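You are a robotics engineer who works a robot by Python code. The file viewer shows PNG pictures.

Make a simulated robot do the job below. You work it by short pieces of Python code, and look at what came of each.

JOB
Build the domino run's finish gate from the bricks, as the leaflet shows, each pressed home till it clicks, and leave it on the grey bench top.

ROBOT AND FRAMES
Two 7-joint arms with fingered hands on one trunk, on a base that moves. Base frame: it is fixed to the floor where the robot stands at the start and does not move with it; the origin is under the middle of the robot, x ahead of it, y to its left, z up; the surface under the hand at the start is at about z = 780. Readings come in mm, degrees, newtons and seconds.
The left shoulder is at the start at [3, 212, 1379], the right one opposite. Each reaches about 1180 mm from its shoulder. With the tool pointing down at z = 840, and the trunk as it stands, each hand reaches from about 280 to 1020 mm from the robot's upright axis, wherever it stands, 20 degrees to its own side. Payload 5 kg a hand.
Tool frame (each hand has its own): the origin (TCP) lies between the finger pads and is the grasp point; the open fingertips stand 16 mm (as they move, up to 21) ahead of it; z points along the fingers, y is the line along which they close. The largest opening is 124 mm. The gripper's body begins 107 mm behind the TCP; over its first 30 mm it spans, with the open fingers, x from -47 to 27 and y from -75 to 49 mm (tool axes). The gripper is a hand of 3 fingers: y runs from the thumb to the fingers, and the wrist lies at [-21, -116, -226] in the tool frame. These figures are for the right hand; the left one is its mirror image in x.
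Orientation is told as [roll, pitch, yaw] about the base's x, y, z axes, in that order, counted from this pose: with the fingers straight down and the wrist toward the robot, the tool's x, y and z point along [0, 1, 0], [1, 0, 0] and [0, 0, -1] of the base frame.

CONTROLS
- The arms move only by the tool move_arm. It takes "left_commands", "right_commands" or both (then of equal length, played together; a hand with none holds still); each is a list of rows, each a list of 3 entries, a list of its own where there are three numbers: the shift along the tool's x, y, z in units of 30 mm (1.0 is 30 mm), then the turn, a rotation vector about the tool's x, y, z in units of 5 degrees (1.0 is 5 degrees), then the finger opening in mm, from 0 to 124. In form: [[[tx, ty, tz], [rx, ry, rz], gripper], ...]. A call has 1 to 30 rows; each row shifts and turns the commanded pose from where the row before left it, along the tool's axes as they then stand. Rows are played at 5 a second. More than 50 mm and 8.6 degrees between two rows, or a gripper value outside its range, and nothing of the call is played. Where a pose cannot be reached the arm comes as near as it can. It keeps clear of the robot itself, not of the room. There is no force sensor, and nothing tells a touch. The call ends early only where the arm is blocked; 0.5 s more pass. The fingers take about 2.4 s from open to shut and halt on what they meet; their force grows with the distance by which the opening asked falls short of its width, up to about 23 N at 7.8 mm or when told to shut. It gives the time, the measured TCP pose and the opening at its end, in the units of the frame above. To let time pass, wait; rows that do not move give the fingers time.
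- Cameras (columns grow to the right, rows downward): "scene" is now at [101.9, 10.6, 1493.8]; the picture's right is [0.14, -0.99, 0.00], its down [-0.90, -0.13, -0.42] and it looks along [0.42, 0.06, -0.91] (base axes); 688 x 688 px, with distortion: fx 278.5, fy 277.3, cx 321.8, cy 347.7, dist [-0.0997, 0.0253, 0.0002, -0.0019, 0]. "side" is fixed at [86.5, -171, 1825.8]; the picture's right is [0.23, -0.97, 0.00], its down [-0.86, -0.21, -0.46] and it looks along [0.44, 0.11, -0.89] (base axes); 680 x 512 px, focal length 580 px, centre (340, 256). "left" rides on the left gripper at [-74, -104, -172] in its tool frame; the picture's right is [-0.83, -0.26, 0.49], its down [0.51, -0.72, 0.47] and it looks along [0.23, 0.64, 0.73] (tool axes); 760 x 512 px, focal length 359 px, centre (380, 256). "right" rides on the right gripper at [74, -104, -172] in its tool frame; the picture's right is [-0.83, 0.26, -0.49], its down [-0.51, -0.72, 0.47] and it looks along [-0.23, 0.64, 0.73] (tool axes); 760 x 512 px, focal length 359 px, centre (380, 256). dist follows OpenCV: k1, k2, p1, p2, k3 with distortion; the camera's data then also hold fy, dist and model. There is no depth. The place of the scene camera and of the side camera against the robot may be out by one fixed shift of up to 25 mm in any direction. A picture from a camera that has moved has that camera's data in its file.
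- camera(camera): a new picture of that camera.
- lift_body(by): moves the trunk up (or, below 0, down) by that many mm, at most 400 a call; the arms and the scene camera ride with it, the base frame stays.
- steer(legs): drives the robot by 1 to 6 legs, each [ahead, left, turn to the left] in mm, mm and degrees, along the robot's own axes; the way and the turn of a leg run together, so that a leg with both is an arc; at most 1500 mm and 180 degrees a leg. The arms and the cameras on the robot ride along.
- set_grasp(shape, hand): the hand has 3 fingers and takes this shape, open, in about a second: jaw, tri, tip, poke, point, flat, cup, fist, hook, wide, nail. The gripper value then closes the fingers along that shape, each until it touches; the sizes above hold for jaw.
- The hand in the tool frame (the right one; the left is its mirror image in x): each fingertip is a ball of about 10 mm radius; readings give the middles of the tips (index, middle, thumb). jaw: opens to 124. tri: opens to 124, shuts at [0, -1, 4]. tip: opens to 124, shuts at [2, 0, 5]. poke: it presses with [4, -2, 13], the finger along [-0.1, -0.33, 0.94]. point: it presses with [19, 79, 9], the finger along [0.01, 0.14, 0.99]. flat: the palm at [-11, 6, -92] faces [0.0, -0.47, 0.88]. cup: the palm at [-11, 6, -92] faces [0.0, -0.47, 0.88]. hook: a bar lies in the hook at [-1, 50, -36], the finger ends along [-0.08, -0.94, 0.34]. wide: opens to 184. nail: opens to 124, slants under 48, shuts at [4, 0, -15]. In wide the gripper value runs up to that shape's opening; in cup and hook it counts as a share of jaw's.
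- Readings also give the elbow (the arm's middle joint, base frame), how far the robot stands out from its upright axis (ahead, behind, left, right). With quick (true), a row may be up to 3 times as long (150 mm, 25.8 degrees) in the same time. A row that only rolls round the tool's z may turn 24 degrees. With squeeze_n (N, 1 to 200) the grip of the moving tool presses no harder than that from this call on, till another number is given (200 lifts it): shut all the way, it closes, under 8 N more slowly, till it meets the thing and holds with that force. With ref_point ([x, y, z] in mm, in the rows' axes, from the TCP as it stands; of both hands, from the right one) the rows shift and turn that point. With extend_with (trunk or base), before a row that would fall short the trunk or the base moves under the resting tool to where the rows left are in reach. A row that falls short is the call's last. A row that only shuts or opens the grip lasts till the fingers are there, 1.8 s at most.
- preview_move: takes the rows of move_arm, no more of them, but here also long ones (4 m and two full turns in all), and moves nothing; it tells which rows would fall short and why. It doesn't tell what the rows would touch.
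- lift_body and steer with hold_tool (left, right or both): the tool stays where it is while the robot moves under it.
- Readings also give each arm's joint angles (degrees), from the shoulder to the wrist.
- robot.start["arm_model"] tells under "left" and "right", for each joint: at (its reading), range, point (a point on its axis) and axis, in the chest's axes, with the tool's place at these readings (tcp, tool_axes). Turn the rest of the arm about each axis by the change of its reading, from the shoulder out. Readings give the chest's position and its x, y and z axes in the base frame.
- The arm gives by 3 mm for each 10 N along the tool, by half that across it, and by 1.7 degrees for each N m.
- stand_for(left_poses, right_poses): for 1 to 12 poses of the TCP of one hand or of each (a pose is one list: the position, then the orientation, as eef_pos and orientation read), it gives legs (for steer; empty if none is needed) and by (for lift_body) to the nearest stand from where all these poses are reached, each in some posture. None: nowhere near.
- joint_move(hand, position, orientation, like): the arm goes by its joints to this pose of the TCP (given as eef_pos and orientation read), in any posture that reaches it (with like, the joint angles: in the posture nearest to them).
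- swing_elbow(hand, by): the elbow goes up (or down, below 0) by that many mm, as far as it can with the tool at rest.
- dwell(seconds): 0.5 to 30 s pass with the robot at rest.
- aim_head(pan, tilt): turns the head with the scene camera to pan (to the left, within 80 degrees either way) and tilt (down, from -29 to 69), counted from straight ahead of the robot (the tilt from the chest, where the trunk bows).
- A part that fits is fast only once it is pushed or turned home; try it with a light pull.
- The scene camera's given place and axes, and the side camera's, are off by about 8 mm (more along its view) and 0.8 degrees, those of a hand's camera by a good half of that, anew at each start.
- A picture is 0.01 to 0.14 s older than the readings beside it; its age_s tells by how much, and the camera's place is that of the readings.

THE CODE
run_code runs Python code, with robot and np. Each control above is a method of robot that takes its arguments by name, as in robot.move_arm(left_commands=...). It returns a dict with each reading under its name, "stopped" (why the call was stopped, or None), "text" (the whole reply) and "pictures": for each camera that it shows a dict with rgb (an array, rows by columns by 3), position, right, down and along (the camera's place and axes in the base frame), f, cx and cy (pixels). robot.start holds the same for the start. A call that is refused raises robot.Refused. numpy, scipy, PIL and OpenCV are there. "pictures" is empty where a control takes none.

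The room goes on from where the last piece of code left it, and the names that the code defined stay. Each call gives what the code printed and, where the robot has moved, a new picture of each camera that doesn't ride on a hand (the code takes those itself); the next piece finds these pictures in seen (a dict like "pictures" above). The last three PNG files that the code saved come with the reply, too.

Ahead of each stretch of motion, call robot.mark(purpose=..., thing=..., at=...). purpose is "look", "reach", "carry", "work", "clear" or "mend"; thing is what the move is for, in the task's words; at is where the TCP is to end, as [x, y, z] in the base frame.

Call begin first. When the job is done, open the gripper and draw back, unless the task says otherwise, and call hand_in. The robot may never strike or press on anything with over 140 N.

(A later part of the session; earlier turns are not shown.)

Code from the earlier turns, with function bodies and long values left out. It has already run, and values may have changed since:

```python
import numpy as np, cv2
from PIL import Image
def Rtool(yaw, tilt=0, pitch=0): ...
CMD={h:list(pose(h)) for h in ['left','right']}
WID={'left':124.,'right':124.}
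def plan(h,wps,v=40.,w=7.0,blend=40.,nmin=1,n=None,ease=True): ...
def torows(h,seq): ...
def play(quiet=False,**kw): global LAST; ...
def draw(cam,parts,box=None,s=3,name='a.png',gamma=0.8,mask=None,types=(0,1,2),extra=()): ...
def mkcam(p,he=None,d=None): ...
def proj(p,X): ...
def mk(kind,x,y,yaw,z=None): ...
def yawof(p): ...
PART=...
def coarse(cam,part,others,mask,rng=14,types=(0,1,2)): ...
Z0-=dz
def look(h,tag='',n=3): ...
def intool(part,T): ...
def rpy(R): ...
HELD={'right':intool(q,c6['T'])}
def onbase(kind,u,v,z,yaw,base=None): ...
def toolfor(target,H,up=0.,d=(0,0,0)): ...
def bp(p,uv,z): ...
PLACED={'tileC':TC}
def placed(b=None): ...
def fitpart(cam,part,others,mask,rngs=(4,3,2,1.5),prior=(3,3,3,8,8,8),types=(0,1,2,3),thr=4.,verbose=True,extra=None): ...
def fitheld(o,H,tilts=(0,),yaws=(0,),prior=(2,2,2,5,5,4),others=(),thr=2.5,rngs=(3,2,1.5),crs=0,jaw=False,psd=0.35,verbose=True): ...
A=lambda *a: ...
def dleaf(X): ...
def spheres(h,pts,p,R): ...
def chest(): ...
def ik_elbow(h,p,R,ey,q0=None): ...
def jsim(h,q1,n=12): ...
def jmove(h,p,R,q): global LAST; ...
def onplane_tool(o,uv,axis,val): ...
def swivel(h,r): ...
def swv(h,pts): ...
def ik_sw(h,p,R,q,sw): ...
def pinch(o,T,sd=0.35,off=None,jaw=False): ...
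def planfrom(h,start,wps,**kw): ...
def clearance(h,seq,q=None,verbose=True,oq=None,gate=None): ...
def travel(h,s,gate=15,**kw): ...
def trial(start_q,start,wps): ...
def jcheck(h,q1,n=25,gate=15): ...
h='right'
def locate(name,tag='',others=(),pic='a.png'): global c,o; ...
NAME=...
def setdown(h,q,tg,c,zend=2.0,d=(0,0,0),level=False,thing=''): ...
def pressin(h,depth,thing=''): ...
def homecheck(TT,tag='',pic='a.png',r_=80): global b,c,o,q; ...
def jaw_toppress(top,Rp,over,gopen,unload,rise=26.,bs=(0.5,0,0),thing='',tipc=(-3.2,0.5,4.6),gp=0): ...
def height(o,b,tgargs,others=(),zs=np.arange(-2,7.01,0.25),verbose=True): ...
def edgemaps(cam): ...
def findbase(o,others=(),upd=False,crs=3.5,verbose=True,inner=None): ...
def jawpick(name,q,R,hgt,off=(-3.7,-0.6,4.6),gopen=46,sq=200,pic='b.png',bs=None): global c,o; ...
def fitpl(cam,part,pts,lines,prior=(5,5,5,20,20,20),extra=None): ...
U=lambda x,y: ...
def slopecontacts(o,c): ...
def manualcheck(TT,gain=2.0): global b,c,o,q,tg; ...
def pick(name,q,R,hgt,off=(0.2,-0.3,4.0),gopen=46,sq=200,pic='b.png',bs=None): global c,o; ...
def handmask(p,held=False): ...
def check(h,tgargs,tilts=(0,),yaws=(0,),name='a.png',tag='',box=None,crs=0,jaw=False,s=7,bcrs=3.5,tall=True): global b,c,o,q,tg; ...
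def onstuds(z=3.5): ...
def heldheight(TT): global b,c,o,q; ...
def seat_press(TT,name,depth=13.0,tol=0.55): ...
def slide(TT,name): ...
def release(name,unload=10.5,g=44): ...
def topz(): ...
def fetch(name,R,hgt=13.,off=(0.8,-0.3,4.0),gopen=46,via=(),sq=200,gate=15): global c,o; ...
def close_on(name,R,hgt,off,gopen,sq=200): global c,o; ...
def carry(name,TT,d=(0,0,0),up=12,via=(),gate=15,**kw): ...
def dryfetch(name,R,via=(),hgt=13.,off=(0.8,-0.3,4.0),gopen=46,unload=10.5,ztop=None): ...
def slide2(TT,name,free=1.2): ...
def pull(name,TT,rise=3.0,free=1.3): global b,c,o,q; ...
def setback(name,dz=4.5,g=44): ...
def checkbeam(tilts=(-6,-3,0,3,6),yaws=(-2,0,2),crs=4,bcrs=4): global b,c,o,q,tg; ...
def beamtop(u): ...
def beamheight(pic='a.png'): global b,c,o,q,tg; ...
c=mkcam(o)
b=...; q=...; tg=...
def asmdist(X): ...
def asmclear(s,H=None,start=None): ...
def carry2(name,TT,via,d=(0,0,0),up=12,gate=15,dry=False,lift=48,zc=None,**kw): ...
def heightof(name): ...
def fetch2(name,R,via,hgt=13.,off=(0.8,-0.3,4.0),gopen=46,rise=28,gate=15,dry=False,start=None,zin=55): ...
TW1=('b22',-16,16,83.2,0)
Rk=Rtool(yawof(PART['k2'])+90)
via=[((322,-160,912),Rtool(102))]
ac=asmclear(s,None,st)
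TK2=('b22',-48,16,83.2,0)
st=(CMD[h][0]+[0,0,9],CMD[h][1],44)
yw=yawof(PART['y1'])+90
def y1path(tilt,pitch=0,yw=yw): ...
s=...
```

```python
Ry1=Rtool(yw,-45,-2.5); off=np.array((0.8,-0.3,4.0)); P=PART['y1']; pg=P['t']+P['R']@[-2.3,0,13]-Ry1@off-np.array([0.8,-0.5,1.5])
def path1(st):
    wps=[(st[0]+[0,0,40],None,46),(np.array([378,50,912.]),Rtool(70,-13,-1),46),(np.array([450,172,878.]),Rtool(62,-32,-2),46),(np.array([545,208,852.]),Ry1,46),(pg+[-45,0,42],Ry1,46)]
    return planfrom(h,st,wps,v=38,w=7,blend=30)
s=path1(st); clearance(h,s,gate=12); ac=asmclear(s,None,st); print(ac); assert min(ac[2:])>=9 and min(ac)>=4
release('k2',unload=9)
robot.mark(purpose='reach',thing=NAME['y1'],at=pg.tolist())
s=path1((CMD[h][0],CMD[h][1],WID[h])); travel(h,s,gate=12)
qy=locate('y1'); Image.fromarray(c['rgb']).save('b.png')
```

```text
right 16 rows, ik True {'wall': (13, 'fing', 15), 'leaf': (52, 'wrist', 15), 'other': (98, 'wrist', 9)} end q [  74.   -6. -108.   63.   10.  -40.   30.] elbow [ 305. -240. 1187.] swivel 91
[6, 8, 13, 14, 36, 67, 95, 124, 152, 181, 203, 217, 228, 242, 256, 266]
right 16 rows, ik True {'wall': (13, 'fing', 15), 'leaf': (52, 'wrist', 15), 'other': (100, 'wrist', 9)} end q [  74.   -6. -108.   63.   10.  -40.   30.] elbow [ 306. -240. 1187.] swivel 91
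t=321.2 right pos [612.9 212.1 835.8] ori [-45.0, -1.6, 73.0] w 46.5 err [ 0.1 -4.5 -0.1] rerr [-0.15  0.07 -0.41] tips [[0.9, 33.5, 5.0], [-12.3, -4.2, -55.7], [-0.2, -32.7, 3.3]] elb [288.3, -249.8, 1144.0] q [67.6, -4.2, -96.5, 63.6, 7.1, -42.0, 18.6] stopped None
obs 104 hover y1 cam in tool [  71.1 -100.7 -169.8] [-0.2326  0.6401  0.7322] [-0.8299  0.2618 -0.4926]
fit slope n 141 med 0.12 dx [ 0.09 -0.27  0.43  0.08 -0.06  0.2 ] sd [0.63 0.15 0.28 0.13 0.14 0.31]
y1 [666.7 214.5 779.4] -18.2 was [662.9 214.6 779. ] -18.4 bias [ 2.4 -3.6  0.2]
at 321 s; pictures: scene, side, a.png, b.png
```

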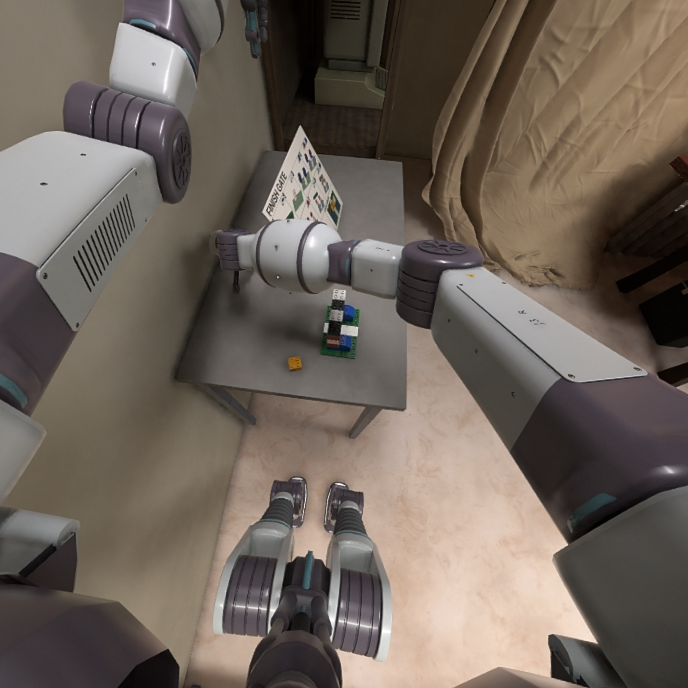

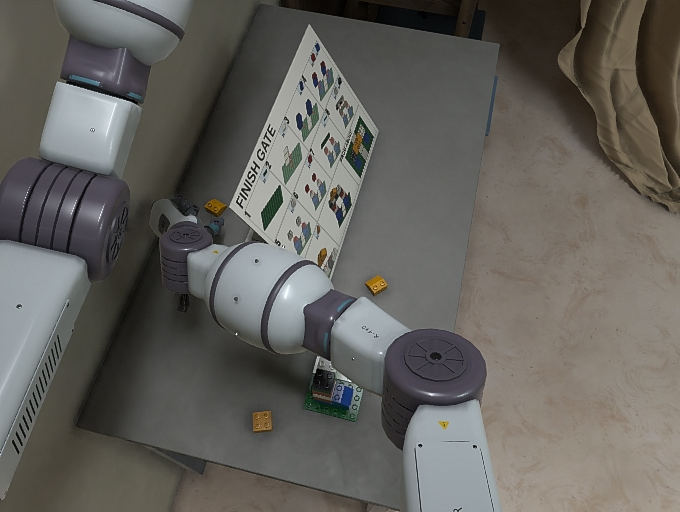

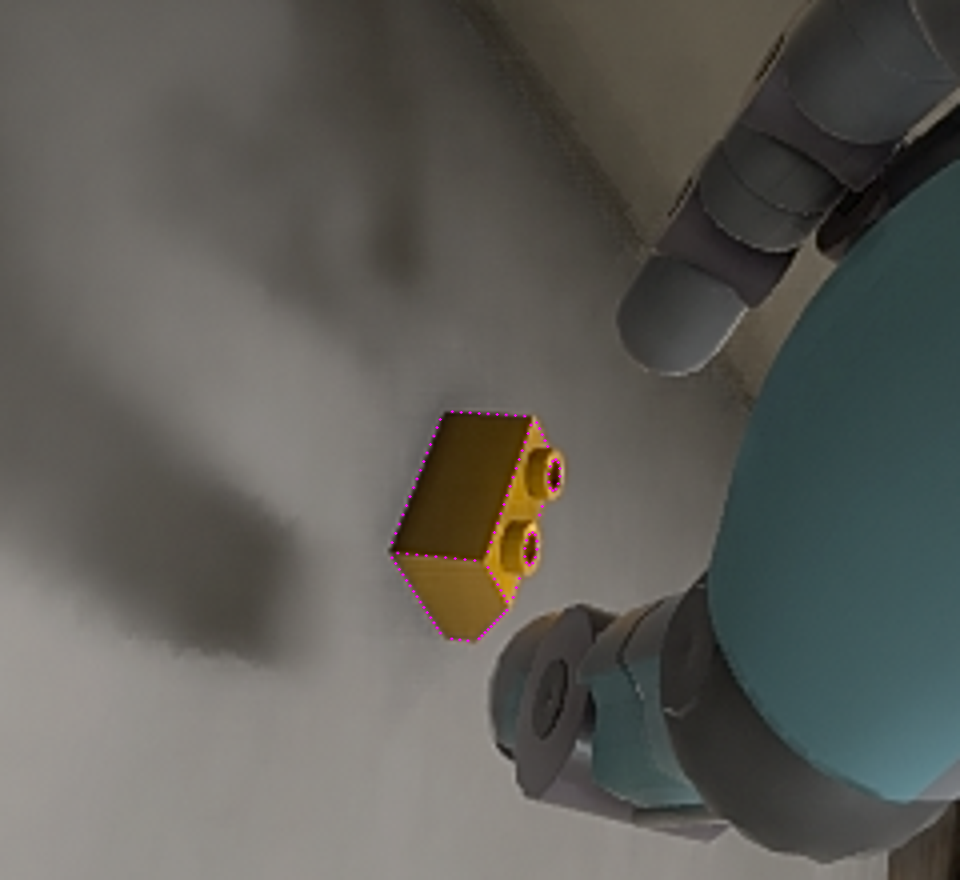

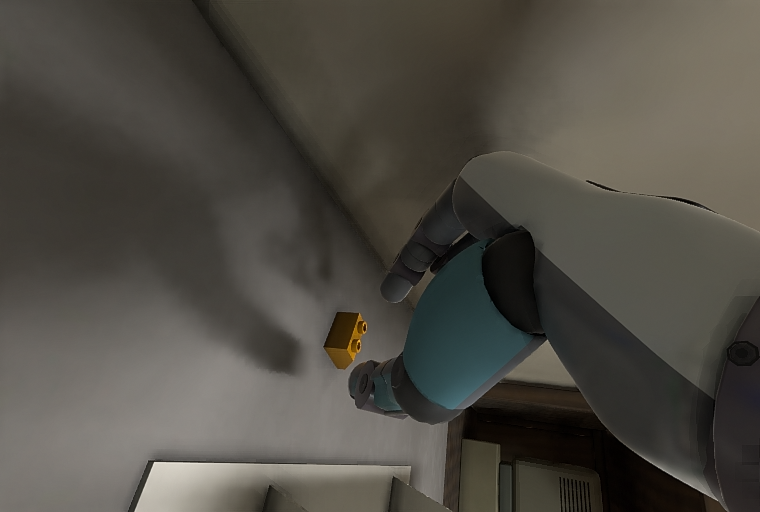

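```python
for uv in [(200,3),(290,140),(380,262)]: print('wall line',bp(c,np.array(uv,float),Z0).round(1))
for uv in [(150,461),(410,466)]: print('stand foot',bp(c,np.array(uv,float),Z0+1).round(1))
T=c['T']; print('tool as seen',T[0].round(1),'cmd',CMD[h][0].round(1))
C=np.array([(x,y,z) for x in (-37,31) for y in (-83,66) for z in (-120,-40)]); print('hand box max y',(T[0]+C@T[1].T)[:,1].max().round(1))
PART['y1']=mk('slope',qy['t'][0],qy['t'][1],yawof(qy)); P=PART['y1']
pg=P['t']+P['R']@[-2.3,0,13]-Ry1@off-np.array([1.2,-2.5,0.8]); print(pg)
s=plan(h,[(pg+[-16,3,20],Ry1,46),(pg,Ry1,46)],v=14,blend=8); clearance(h,s)
print(robot.preview_move(right_commands=torows(h,s))['text'])
```

```text
wall line [469.5 313.  779. ]
wall line [548.7 309.  779. ]
wall line [732.5 313.6 779. ]
stand foot [532.  134.8 780. ]
stand foot [966.1 115.9 780. ]
tool as seen [615.1 213.  836.2] cmd [612.8 216.6 835.9]
hand box max y 305.8
[661.2391593  218.5335163  794.61186177]
right 7 rows, ik True {'wall': (9, 'fing', 3), 'leaf': (32, 'fore', 6), 'other': (156, 'fore', 0)} end q [ 66. -10. -97.  46.   8. -30.  17.] elbow [ 271. -202. 1137.] swivel 79
every row is in reach
right fingertips at the last pose, as now bent (base frame): [[675.0, 247.0, 793.0], [631.0, 220.0, 844.0], [656.0, 184.0, 792.0]]
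at 321 s; pictures: scene, side
```

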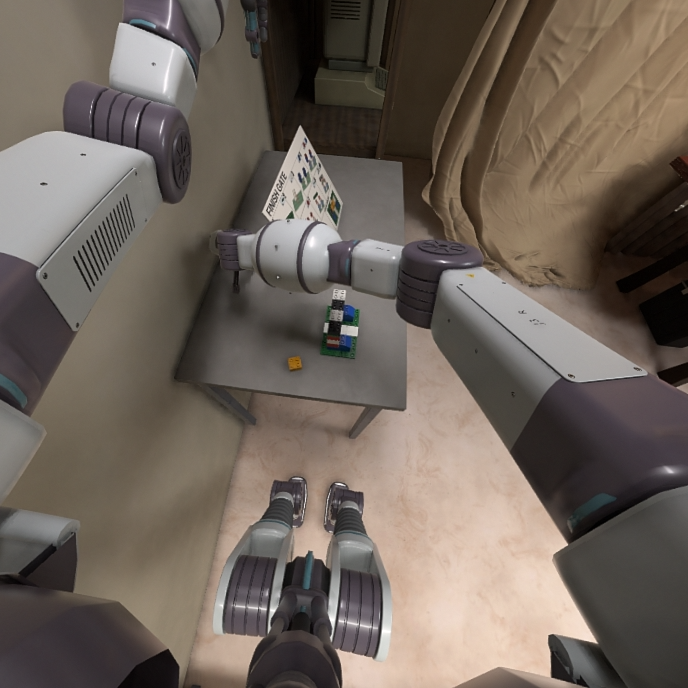

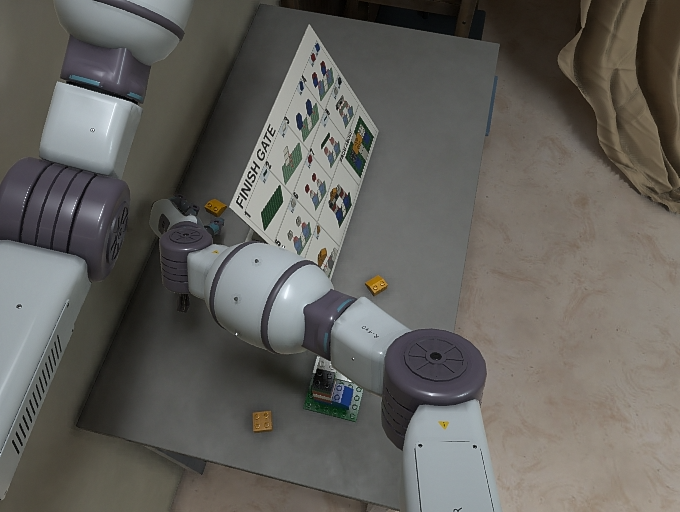

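```python
Ry1=Rtool(yawof(P)+90,-45,-3.5); ctr=P['t']+P['R']@[-2.5,0,13]; pg=ctr-Ry1@off-np.array([1.2,-1.5,0.8])
robot.mark(purpose='reach',thing=NAME['y1'],at=pg.tolist())
s=plan(h,[(pg+[-16,0.5,20],Ry1,46),(pg,Ry1,46)],v=14,blend=8); travel(h,s,gate=10)
o=look(h,'at y1'); c=mkcam(o); T=c['T']; q=dict(PART['y1']); s_=coarse(c,q,[],o['mask'],5)
if s_ is not None: q['t']=bp(c,proj(c,q['t'])+s_,q['t'][2])
q=fitpart(c,q,[],o['mask'],prior=(3,3,0.6,.15,.15,2),rngs=(2.5,2,1.5))
e=q['t']+q['R']@[-2.5,0,13]-(T[0]+T[1]@off); print('y1',q['t'].round(1),'grasp error',e.round(1))
u=proj(c,q['t']); draw(c,[q],(u[0]-80,u[1]-90,u[0]+100,u[1]+80),5,'a.png',mask=o['mask'],gamma=0.7)
```

```text
right 7 rows, ik True {'wall': (13, 'fing', 4), 'leaf': (30, 'wrist', 4), 'other': (157, 'fore', 0)} end q [ 66.  -9. -97.  47.   7. -29.  18.] elbow [ 272. -208. 1136.] swivel 79
t=323.1 right pos [662.7 215.1 795.3] ori [-45.1, -2.1, 74.0] w 46.0 err [ 1.7 -2.4  0.7] rerr [-0.37  0.06 -0.32] tips [[0.9, 33.5, 5.0], [-12.3, -4.2, -55.7], [-0.2, -32.7, 3.3]] elb [267.1, -212.7, 1125.3] q [64.1, -9.2, -92.5, 47.2, 6.2, -30.2, 13.2] stopped None
obs 105 at y1 cam in tool [  72.7 -104.4 -171.1] [-0.2349  0.6396  0.732 ] [-0.8302  0.2596 -0.4933]
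fit slope n 115 med 0.15 dx [ 1.53  0.64 -0.37  0.04 -0.07  0.01] sd [0.6  0.19 0.22 0.13 0.14 0.39]
y1 [664.5 215.3 778.6] grasp error [-3.5  2.3 -0.5]
at 323 s; pictures: scene, side, a.png
```

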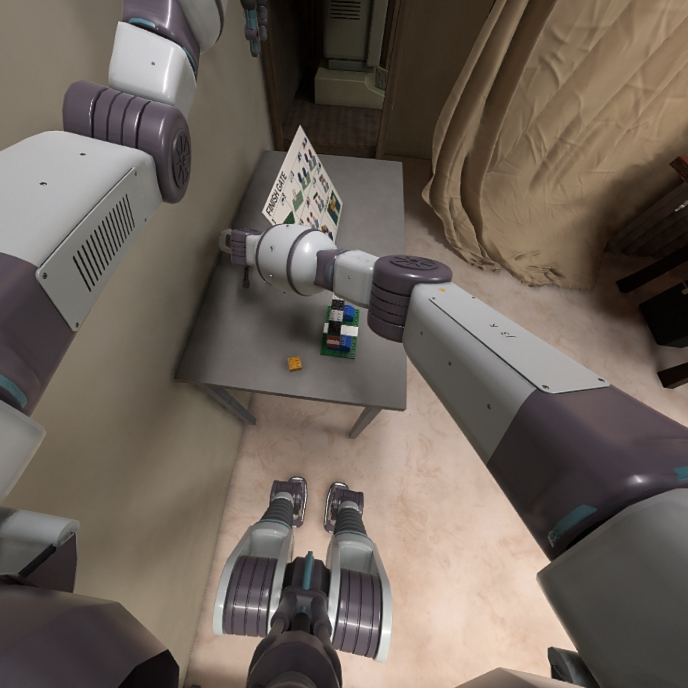

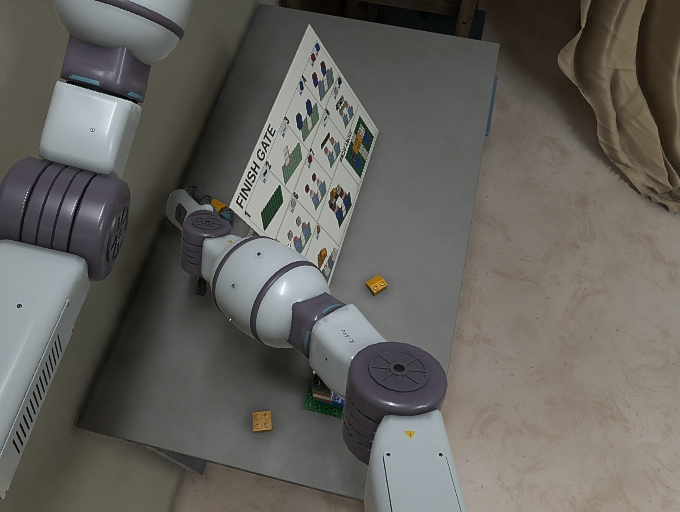

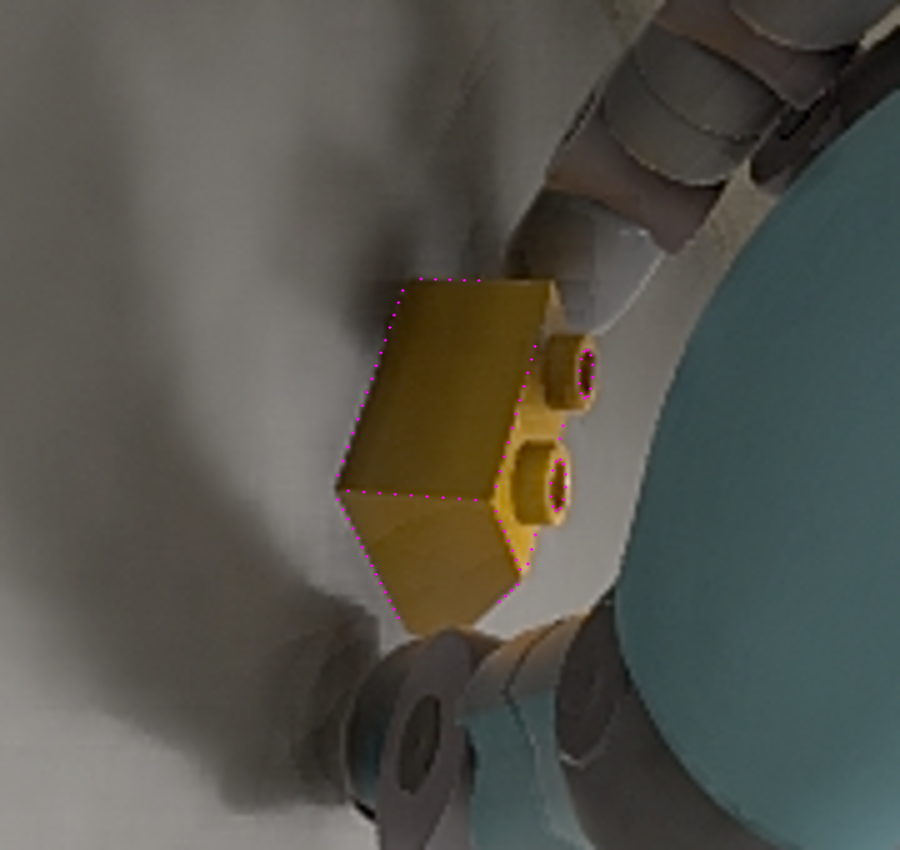

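```python
ee=np.array([-3.3,1.8,-0.4]); pg=CMD[h][0]+ee
play(right=[(pg,Ry1,38),(pg,Ry1,0)],squeeze_n=200)
Hn=intool(q,(T[0]+ee,T[1])); HELD[h]=Hn; print(Hn['t'].round(1))
o=look(h,'y1 gripped',n=4); o['mask']=handmask(o,held=True); Hn,q,c=fitheld(o,HELD[h],tilts=(-4,0,4),yaws=(0,),crs=4); print(Hn['t'].round(1),q['t'].round(1),rpy(q['R']))
u=proj(c,q['t']); draw(c,[q],(u[0]-80,u[1]-90,u[0]+100,u[1]+80),5,'a.png',mask=o['mask'],gamma=0.7)
```

```text
t=324.5 right pos [658.6 217.4 796.2] ori [-45.2, -2.3, 73.9] w 31.3 err [ 0.9 -1.9  2. ] rerr [-0.21 -0.09 -0.42] tips [[2.2, 23.2, 4.1], [-11.4, -4.7, -67.6], [-0.1, -23.7, 3.6]] elb [263.9, -206.5, 1123.2] q [63.9, -9.3, -92.4, 47.6, 5.8, -30.5, 13.4] stopped None
[ 8.6 -0.4 14.8]
obs 106 y1 gripped cam in tool [  72.6 -102.4 -170.4] [-0.2314  0.6406  0.7321] [-0.8297  0.263  -0.4924]
 start (-4, 0) score 0.902 in tool [ 9.6 -0.4 12. ] rpy [ -0.41  -0.65 -17.76] pinch 0.19
 start (4, 0) score 0.899 in tool [ 9.7 -0.4 12. ] rpy [ -0.41  -0.52 -17.76] pinch 0.18
 start (0, 0) score 0.899 in tool [ 9.7 -0.4 12. ] rpy [ -0.41  -0.59 -17.76] pinch 0.15
fit slope n 105 med 0.18 dx [ 0.01  0.01 -0.02  0.02  0.06  0.01] sd [0.49 0.2  0.2  0.32 0.48 0.53]
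[ 9.6 -0.4 12. ] [661.6 217.5 780.9] [ -0.41  -0.59 -17.75]
at 324 s; pictures: scene, side, a.png
```

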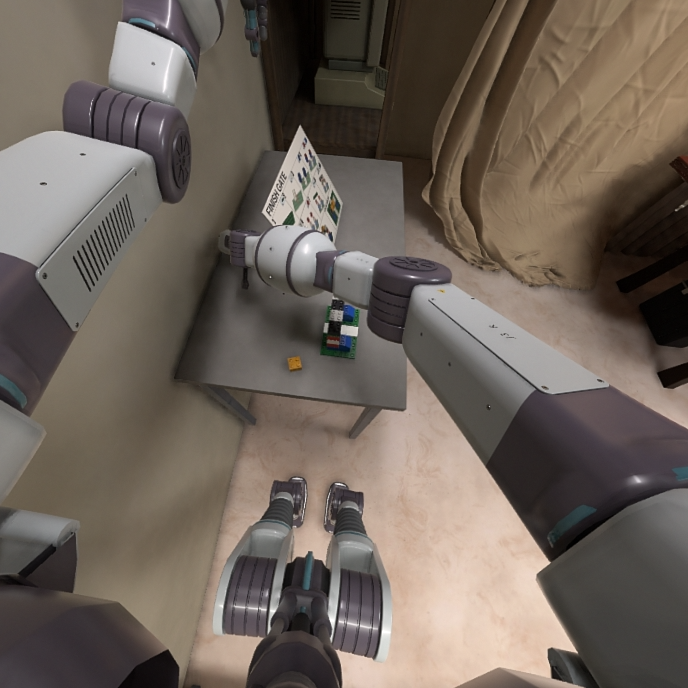

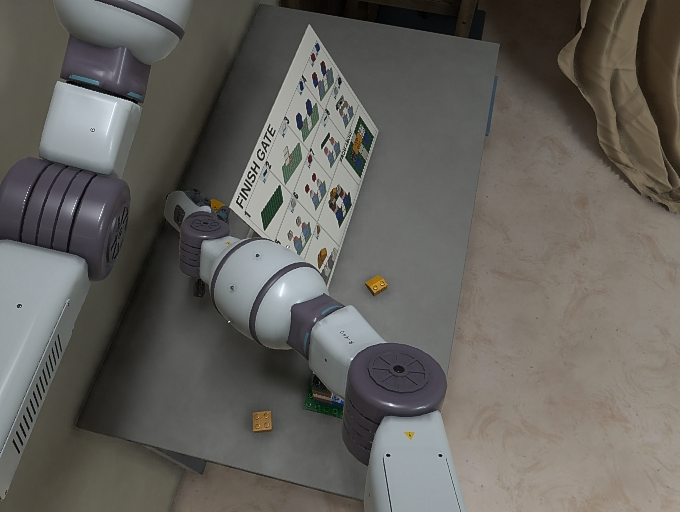

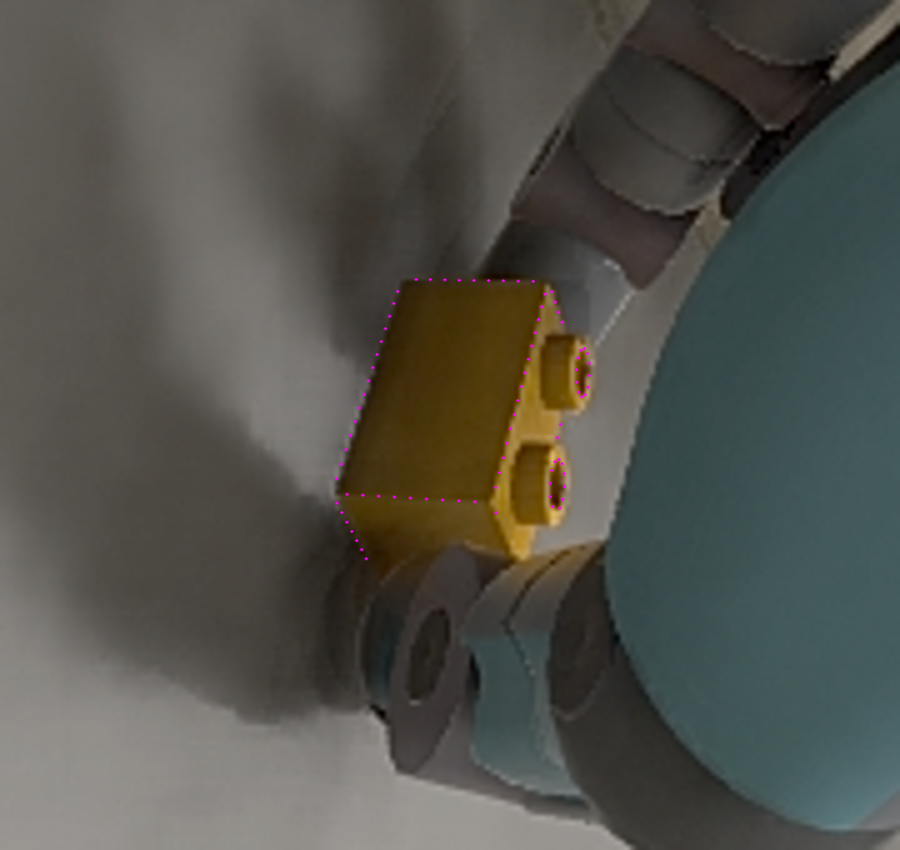

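```python
HELD[h]=Hn; TY1=('slope',16,16,102.4,0)
pc,Rc=toolfor(onbase(*TY1),HELD[h],up=11); pc-=[0.8,-0.3,1.4]; print(pc.round(1))
pg=CMD[h][0]
wps=[(pg+[-6,-2,16],None,0),(pg+[-45,-6,42],None,0),(np.array([545,203,856.]),None,0),(np.array([455,160,895.]),Rtool(74,-45,-3),0),(np.array([410,30,936.]),Rtool(82,-45,-2),0),(np.r_[pc[:2]+[0,14],pc[2]+19],Rc,0),(pc+[0,0,8],Rc,0)]
s=plan(h,wps,v=38,w=7,blend=24); s+=[(pc+[0,0,z],Rc,0) for z in (4,1.5,0)]
ac=asmclear(s,HELD[h]); print(ac); clearance(h,s); print(robot.preview_move(right_commands=torows(h,s))['text'])
```

```text
[ 397.7 -102.1  912.7]
[296, 282, 265, 250, 233, 217, 202, 178, 148, 121, 95, 69, 40, 25, 21, 13, 9, 7, 5]
right 19 rows, ik True {'wall': (13, 'fing', 0), 'leaf': (29, 'wrist', 0), 'other': (126, 'wrist', 6)} end q [ 67.  47. -99. 125.   4. -37.   8.] elbow [ 175. -648. 1197.] swivel 88
every row is in reach
right fingertips at the last pose, as now bent (base frame): [[399.0, -80.0, 911.0], [359.0, -111.0, 971.0], [400.0, -126.0, 911.0]]
at 324 s; pictures: scene, side
```

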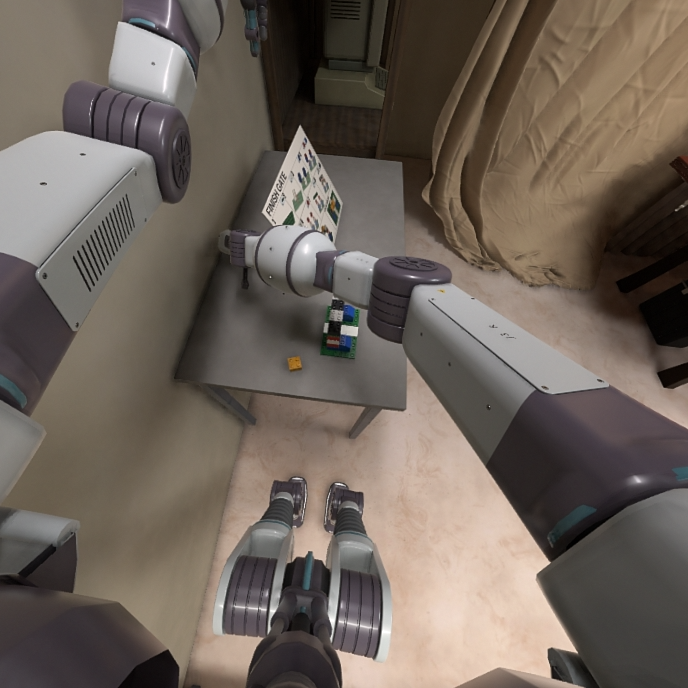

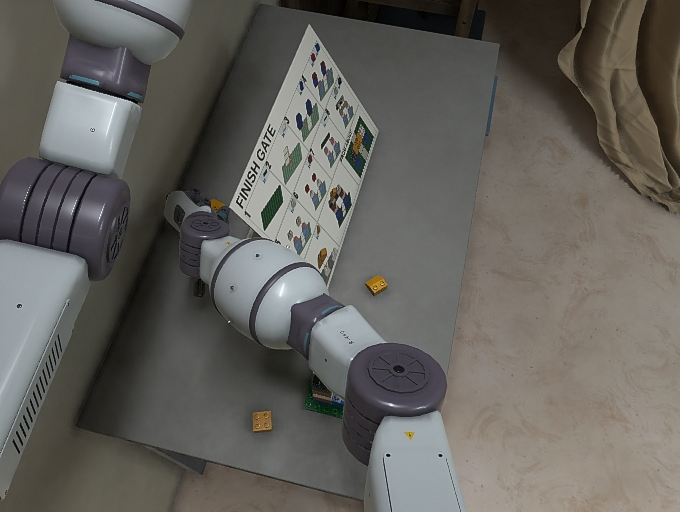

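```python
robot.mark(purpose='carry',thing=NAME['y1'],at=pc.tolist())
travel(h,s,gate=10)
check(h,TY1,tilts=(-5,0,5),yaws=(-2,2),crs=4,bcrs=4)
u=proj(c,q['t']); draw(c,[b,q]+placed(b),(u[0]-200,u[1]-110,u[0]+70,u[1]+130),3.6,'b.png',mask=o['mask2'],gamma=0.7)
```

```text
right 19 rows, ik True {'wall': (13, 'fing', 0), 'leaf': (29, 'wrist', 0), 'other': (126, 'wrist', 6)} end q [ 67.  47. -99. 125.   4. -37.   8.] elbow [ 175. -648. 1197.] swivel 88
t=328.8 right pos [ 397.5 -102.6  914.1] ori [-44.4, -2.5, 90.6] w 29.1 err [-0.2 -0.5  1.4] rerr [-0.15  0.27 -0.3 ] tips [[2.2, 23.2, 4.1], [-12.6, -1.5, -70.7], [-0.5, -23.1, 2.4]] elb [173.4, -647.6, 1200.4] q [67.2, 47.0, -99.2, 124.8, 3.7, -37.6, 8.7] stopped None
obs 107  cam in tool [  73.5 -103.7 -171.1] [-0.2339  0.641   0.731 ] [-0.8283  0.2622 -0.4951]
held [ 9.6 -0.3 13. ] score 0.97
assembly n 2519 med 0.23 dx [-0.28 -0.36  0.76 -0.26  0.11  0.07] coarse 0.73 sd [0.06 0.04 0.07 0.04 0.03 0.03]
OFFSET (base axes) [ 0.32 -0.17  9.59] turn [-0.18  0.06 -0.19]
at 329 s; pictures: scene, side, a.png, b.png
```

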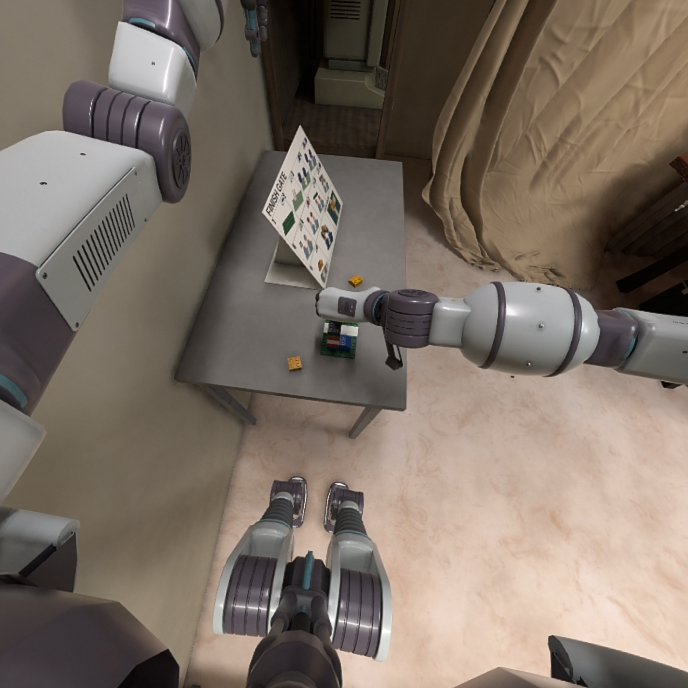

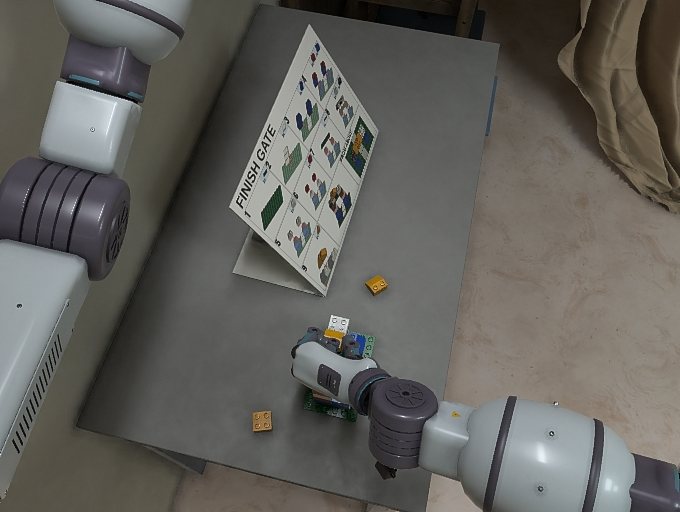

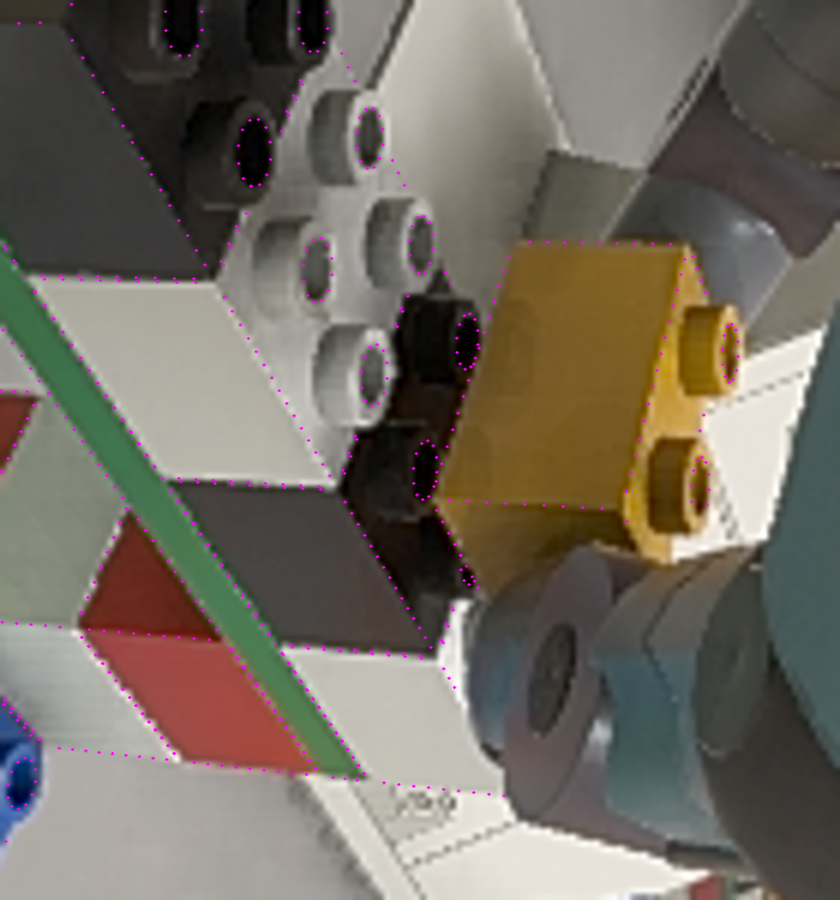

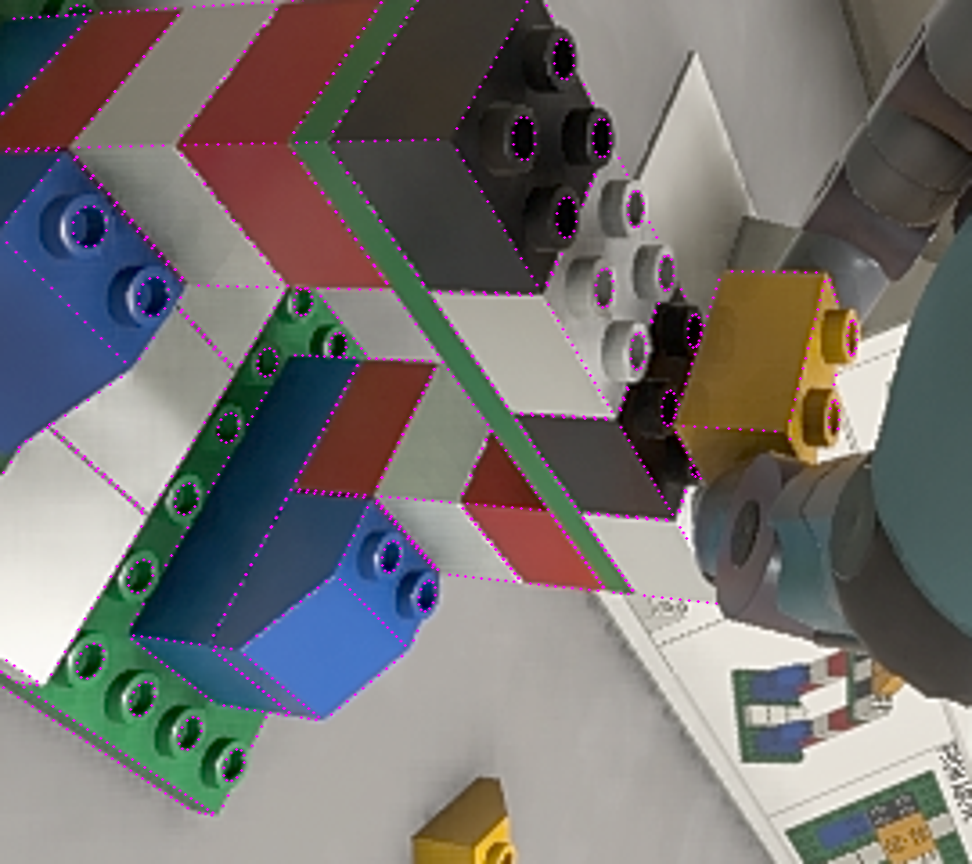

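```python
setdown(h,q,tg,c,2.0,d=(0.1,0,0),level=True,thing=NAME['y1']); check(h,TY1); e=onstuds()
```

```text
t=330.2 right pos [ 397.8 -103.   907.1] ori [-44.6, -2.6, 90.7] w 29.1 err [ 0.3 -1.   2. ] rerr [-0.22  0.13 -0.4 ] tips [[2.2, 23.2, 4.1], [-12.6, -1.5, -70.7], [-1.6, -23.1, 3.1]] elb [171.9, -648.9, 1197.1] q [66.4, 46.9, -99.1, 124.2, 2.8, -36.9, 8.7] stopped None
obs 108  cam in tool [  72.1 -104.3 -169.7] [-0.2319  0.6422  0.7305] [-0.8288  0.2628 -0.4941]
held [ 9.3 -0.3 12.8] score 0.98
assembly n 2454 med 0.24 dx [ 1.63 -0.3  -0.12 -0.23  0.3  -0.17] coarse 0.73 sd [0.06 0.04 0.07 0.04 0.03 0.03]
OFFSET (base axes) [-0.41 -0.4   3.88] turn [-0.58 -1.05  0.5 ]
along the ray at 3.5 : [0.39 0.11 3.5 ]
at 330 s; pictures: scene, side, a.png
```

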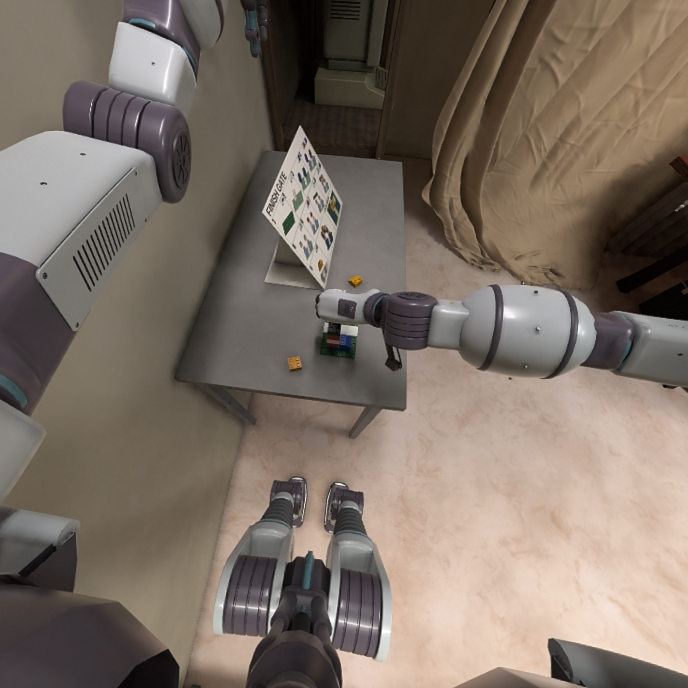

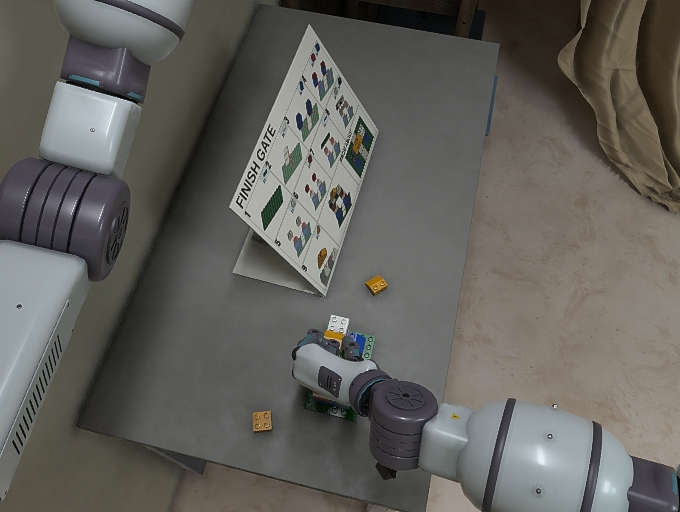

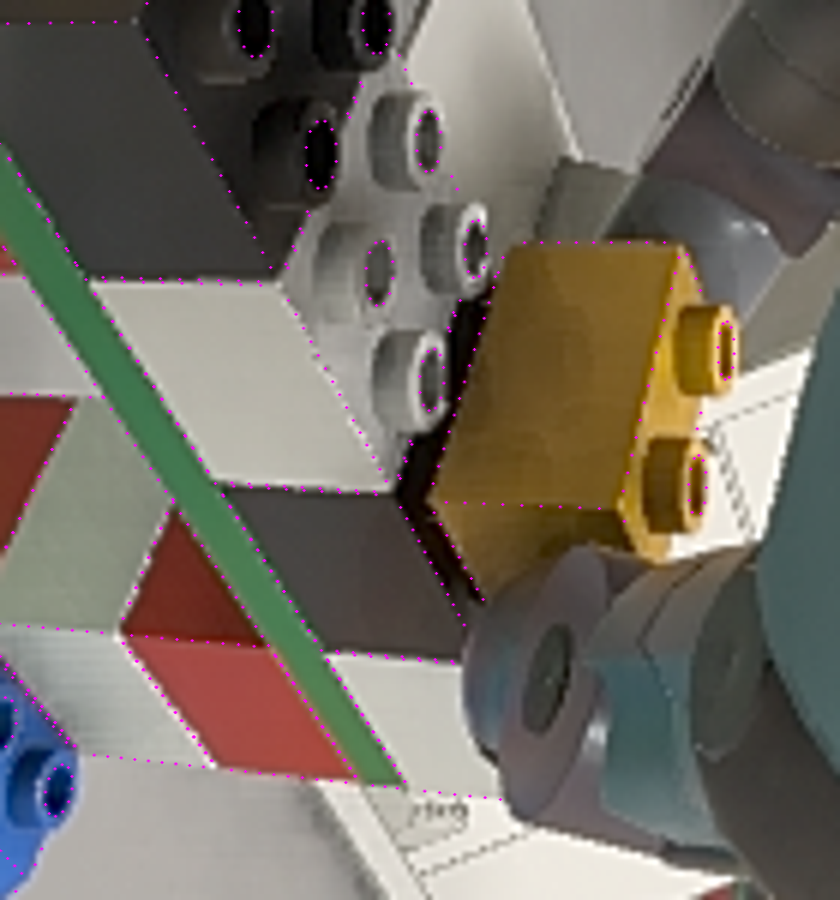

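```python
pressin(h,11.0,NAME['y1']); heldheight(TY1)
```

```text
t=331.5 right pos [ 396.8 -102.9  902.1] ori [-45.1, -2.8, 90.7] w 29.0 err [-0.7 -0.9  8. ] rerr [-0.02 -0.36 -0.43] tips [[2.2, 23.2, 4.1], [-12.6, -1.5, -70.7], [-1.6, -22.9, 2.6]] elb [170.9, -646.4, 1189.9] q [65.2, 46.9, -98.6, 123.6, 1.4, -36.5, 9.0] stopped None
obs 109 pressed cam in tool [  71.7 -103.1 -172.1] [-0.2308  0.6417  0.7315] [-0.8304  0.2618 -0.4917]
assembly n 2430 med 0.24 dx [-0.76  0.72  1.37 -0.26  0.13  0.16] coarse 0.7 sd [0.07 0.04 0.06 0.04 0.03 0.03]
height over home 0.0 score 0.77 (at 0: 0.77 at 3.25: 0.42 ) n 80 refined [-0.   -0.05 -0.17] [-0.12  0.04  0.16]
at 332 s; pictures: scene, side, b.png
```

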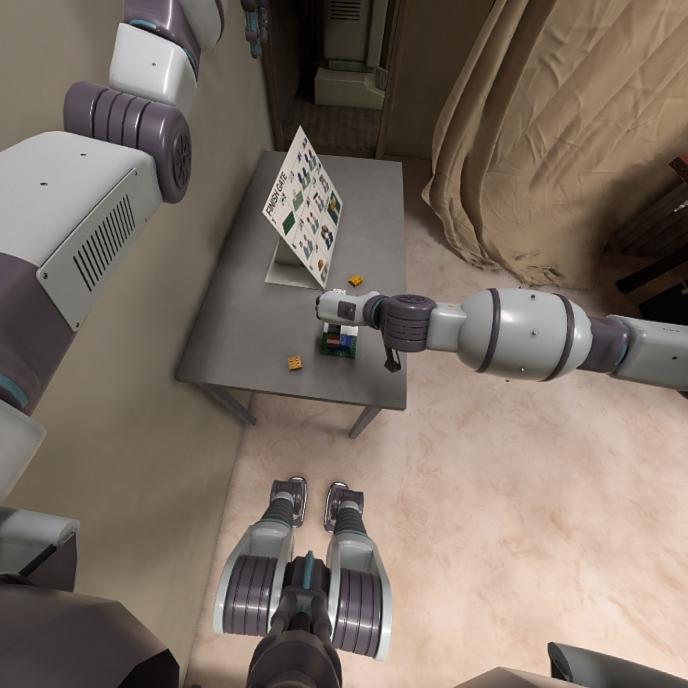

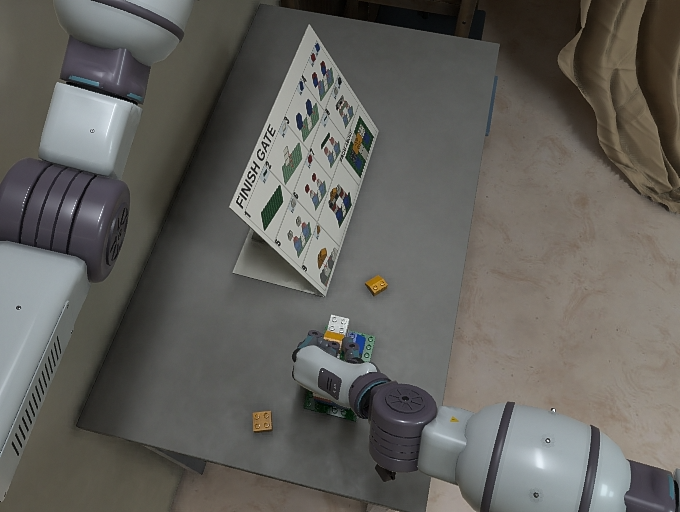

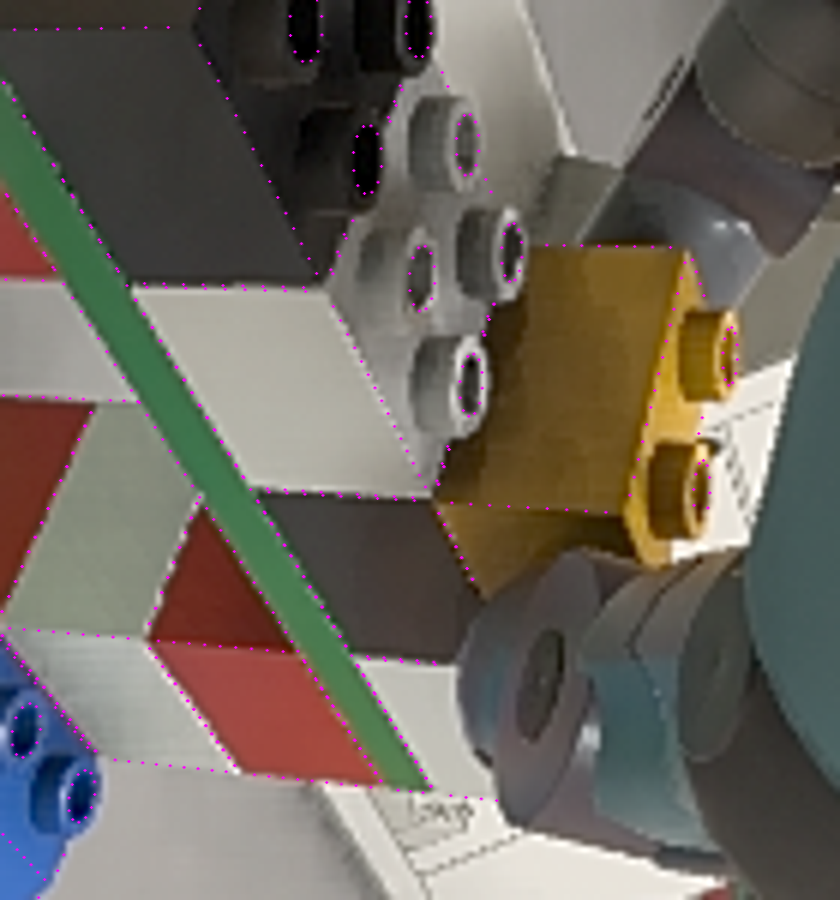

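```python
pull('y1',TY1,rise=3.0,free=1.4)
u=proj(c,q['t']); draw(c,[b,onbase(*TY1,b)]+placed(b),(u[0]-200,u[1]-110,u[0]+70,u[1]+130),3.6,'b.png',mask=o['mask'],gamma=0.7)
```

```text
t=332.6 right pos [ 398.5 -102.6  904.1] ori [-44.7, -2.6, 90.8] w 29.0 err [ 1.  -0.6  0.4] rerr [-0.22  0.03 -0.31] tips [[2.5, 22.7, 5.2], [-12.6, -1.5, -70.7], [-1.6, -22.9, 2.6]] elb [172.0, -646.0, 1194.7] q [66.0, 46.9, -98.8, 123.9, 2.6, -36.8, 8.5] stopped None
obs 110 pull cam in tool [  73.  -104.1 -170.7] [-0.2333  0.6414  0.7308] [-0.8284  0.2625 -0.4949]
assembly n 2424 med 0.24 dx [ 3.36 -0.03  1.32 -0.15 -0.64  0.35] coarse 0.69 sd [0.07 0.04 0.07 0.04 0.03 0.03]
height over home 0.0 score 0.79 (at 0: 0.79 at 3.25: 0.41 ) n 80 refined [ 0.05 -0.04 -0.06] [ 0.06 -0.08  0.12]
plate z 1.32
at 333 s; pictures: scene, side, b.png
```

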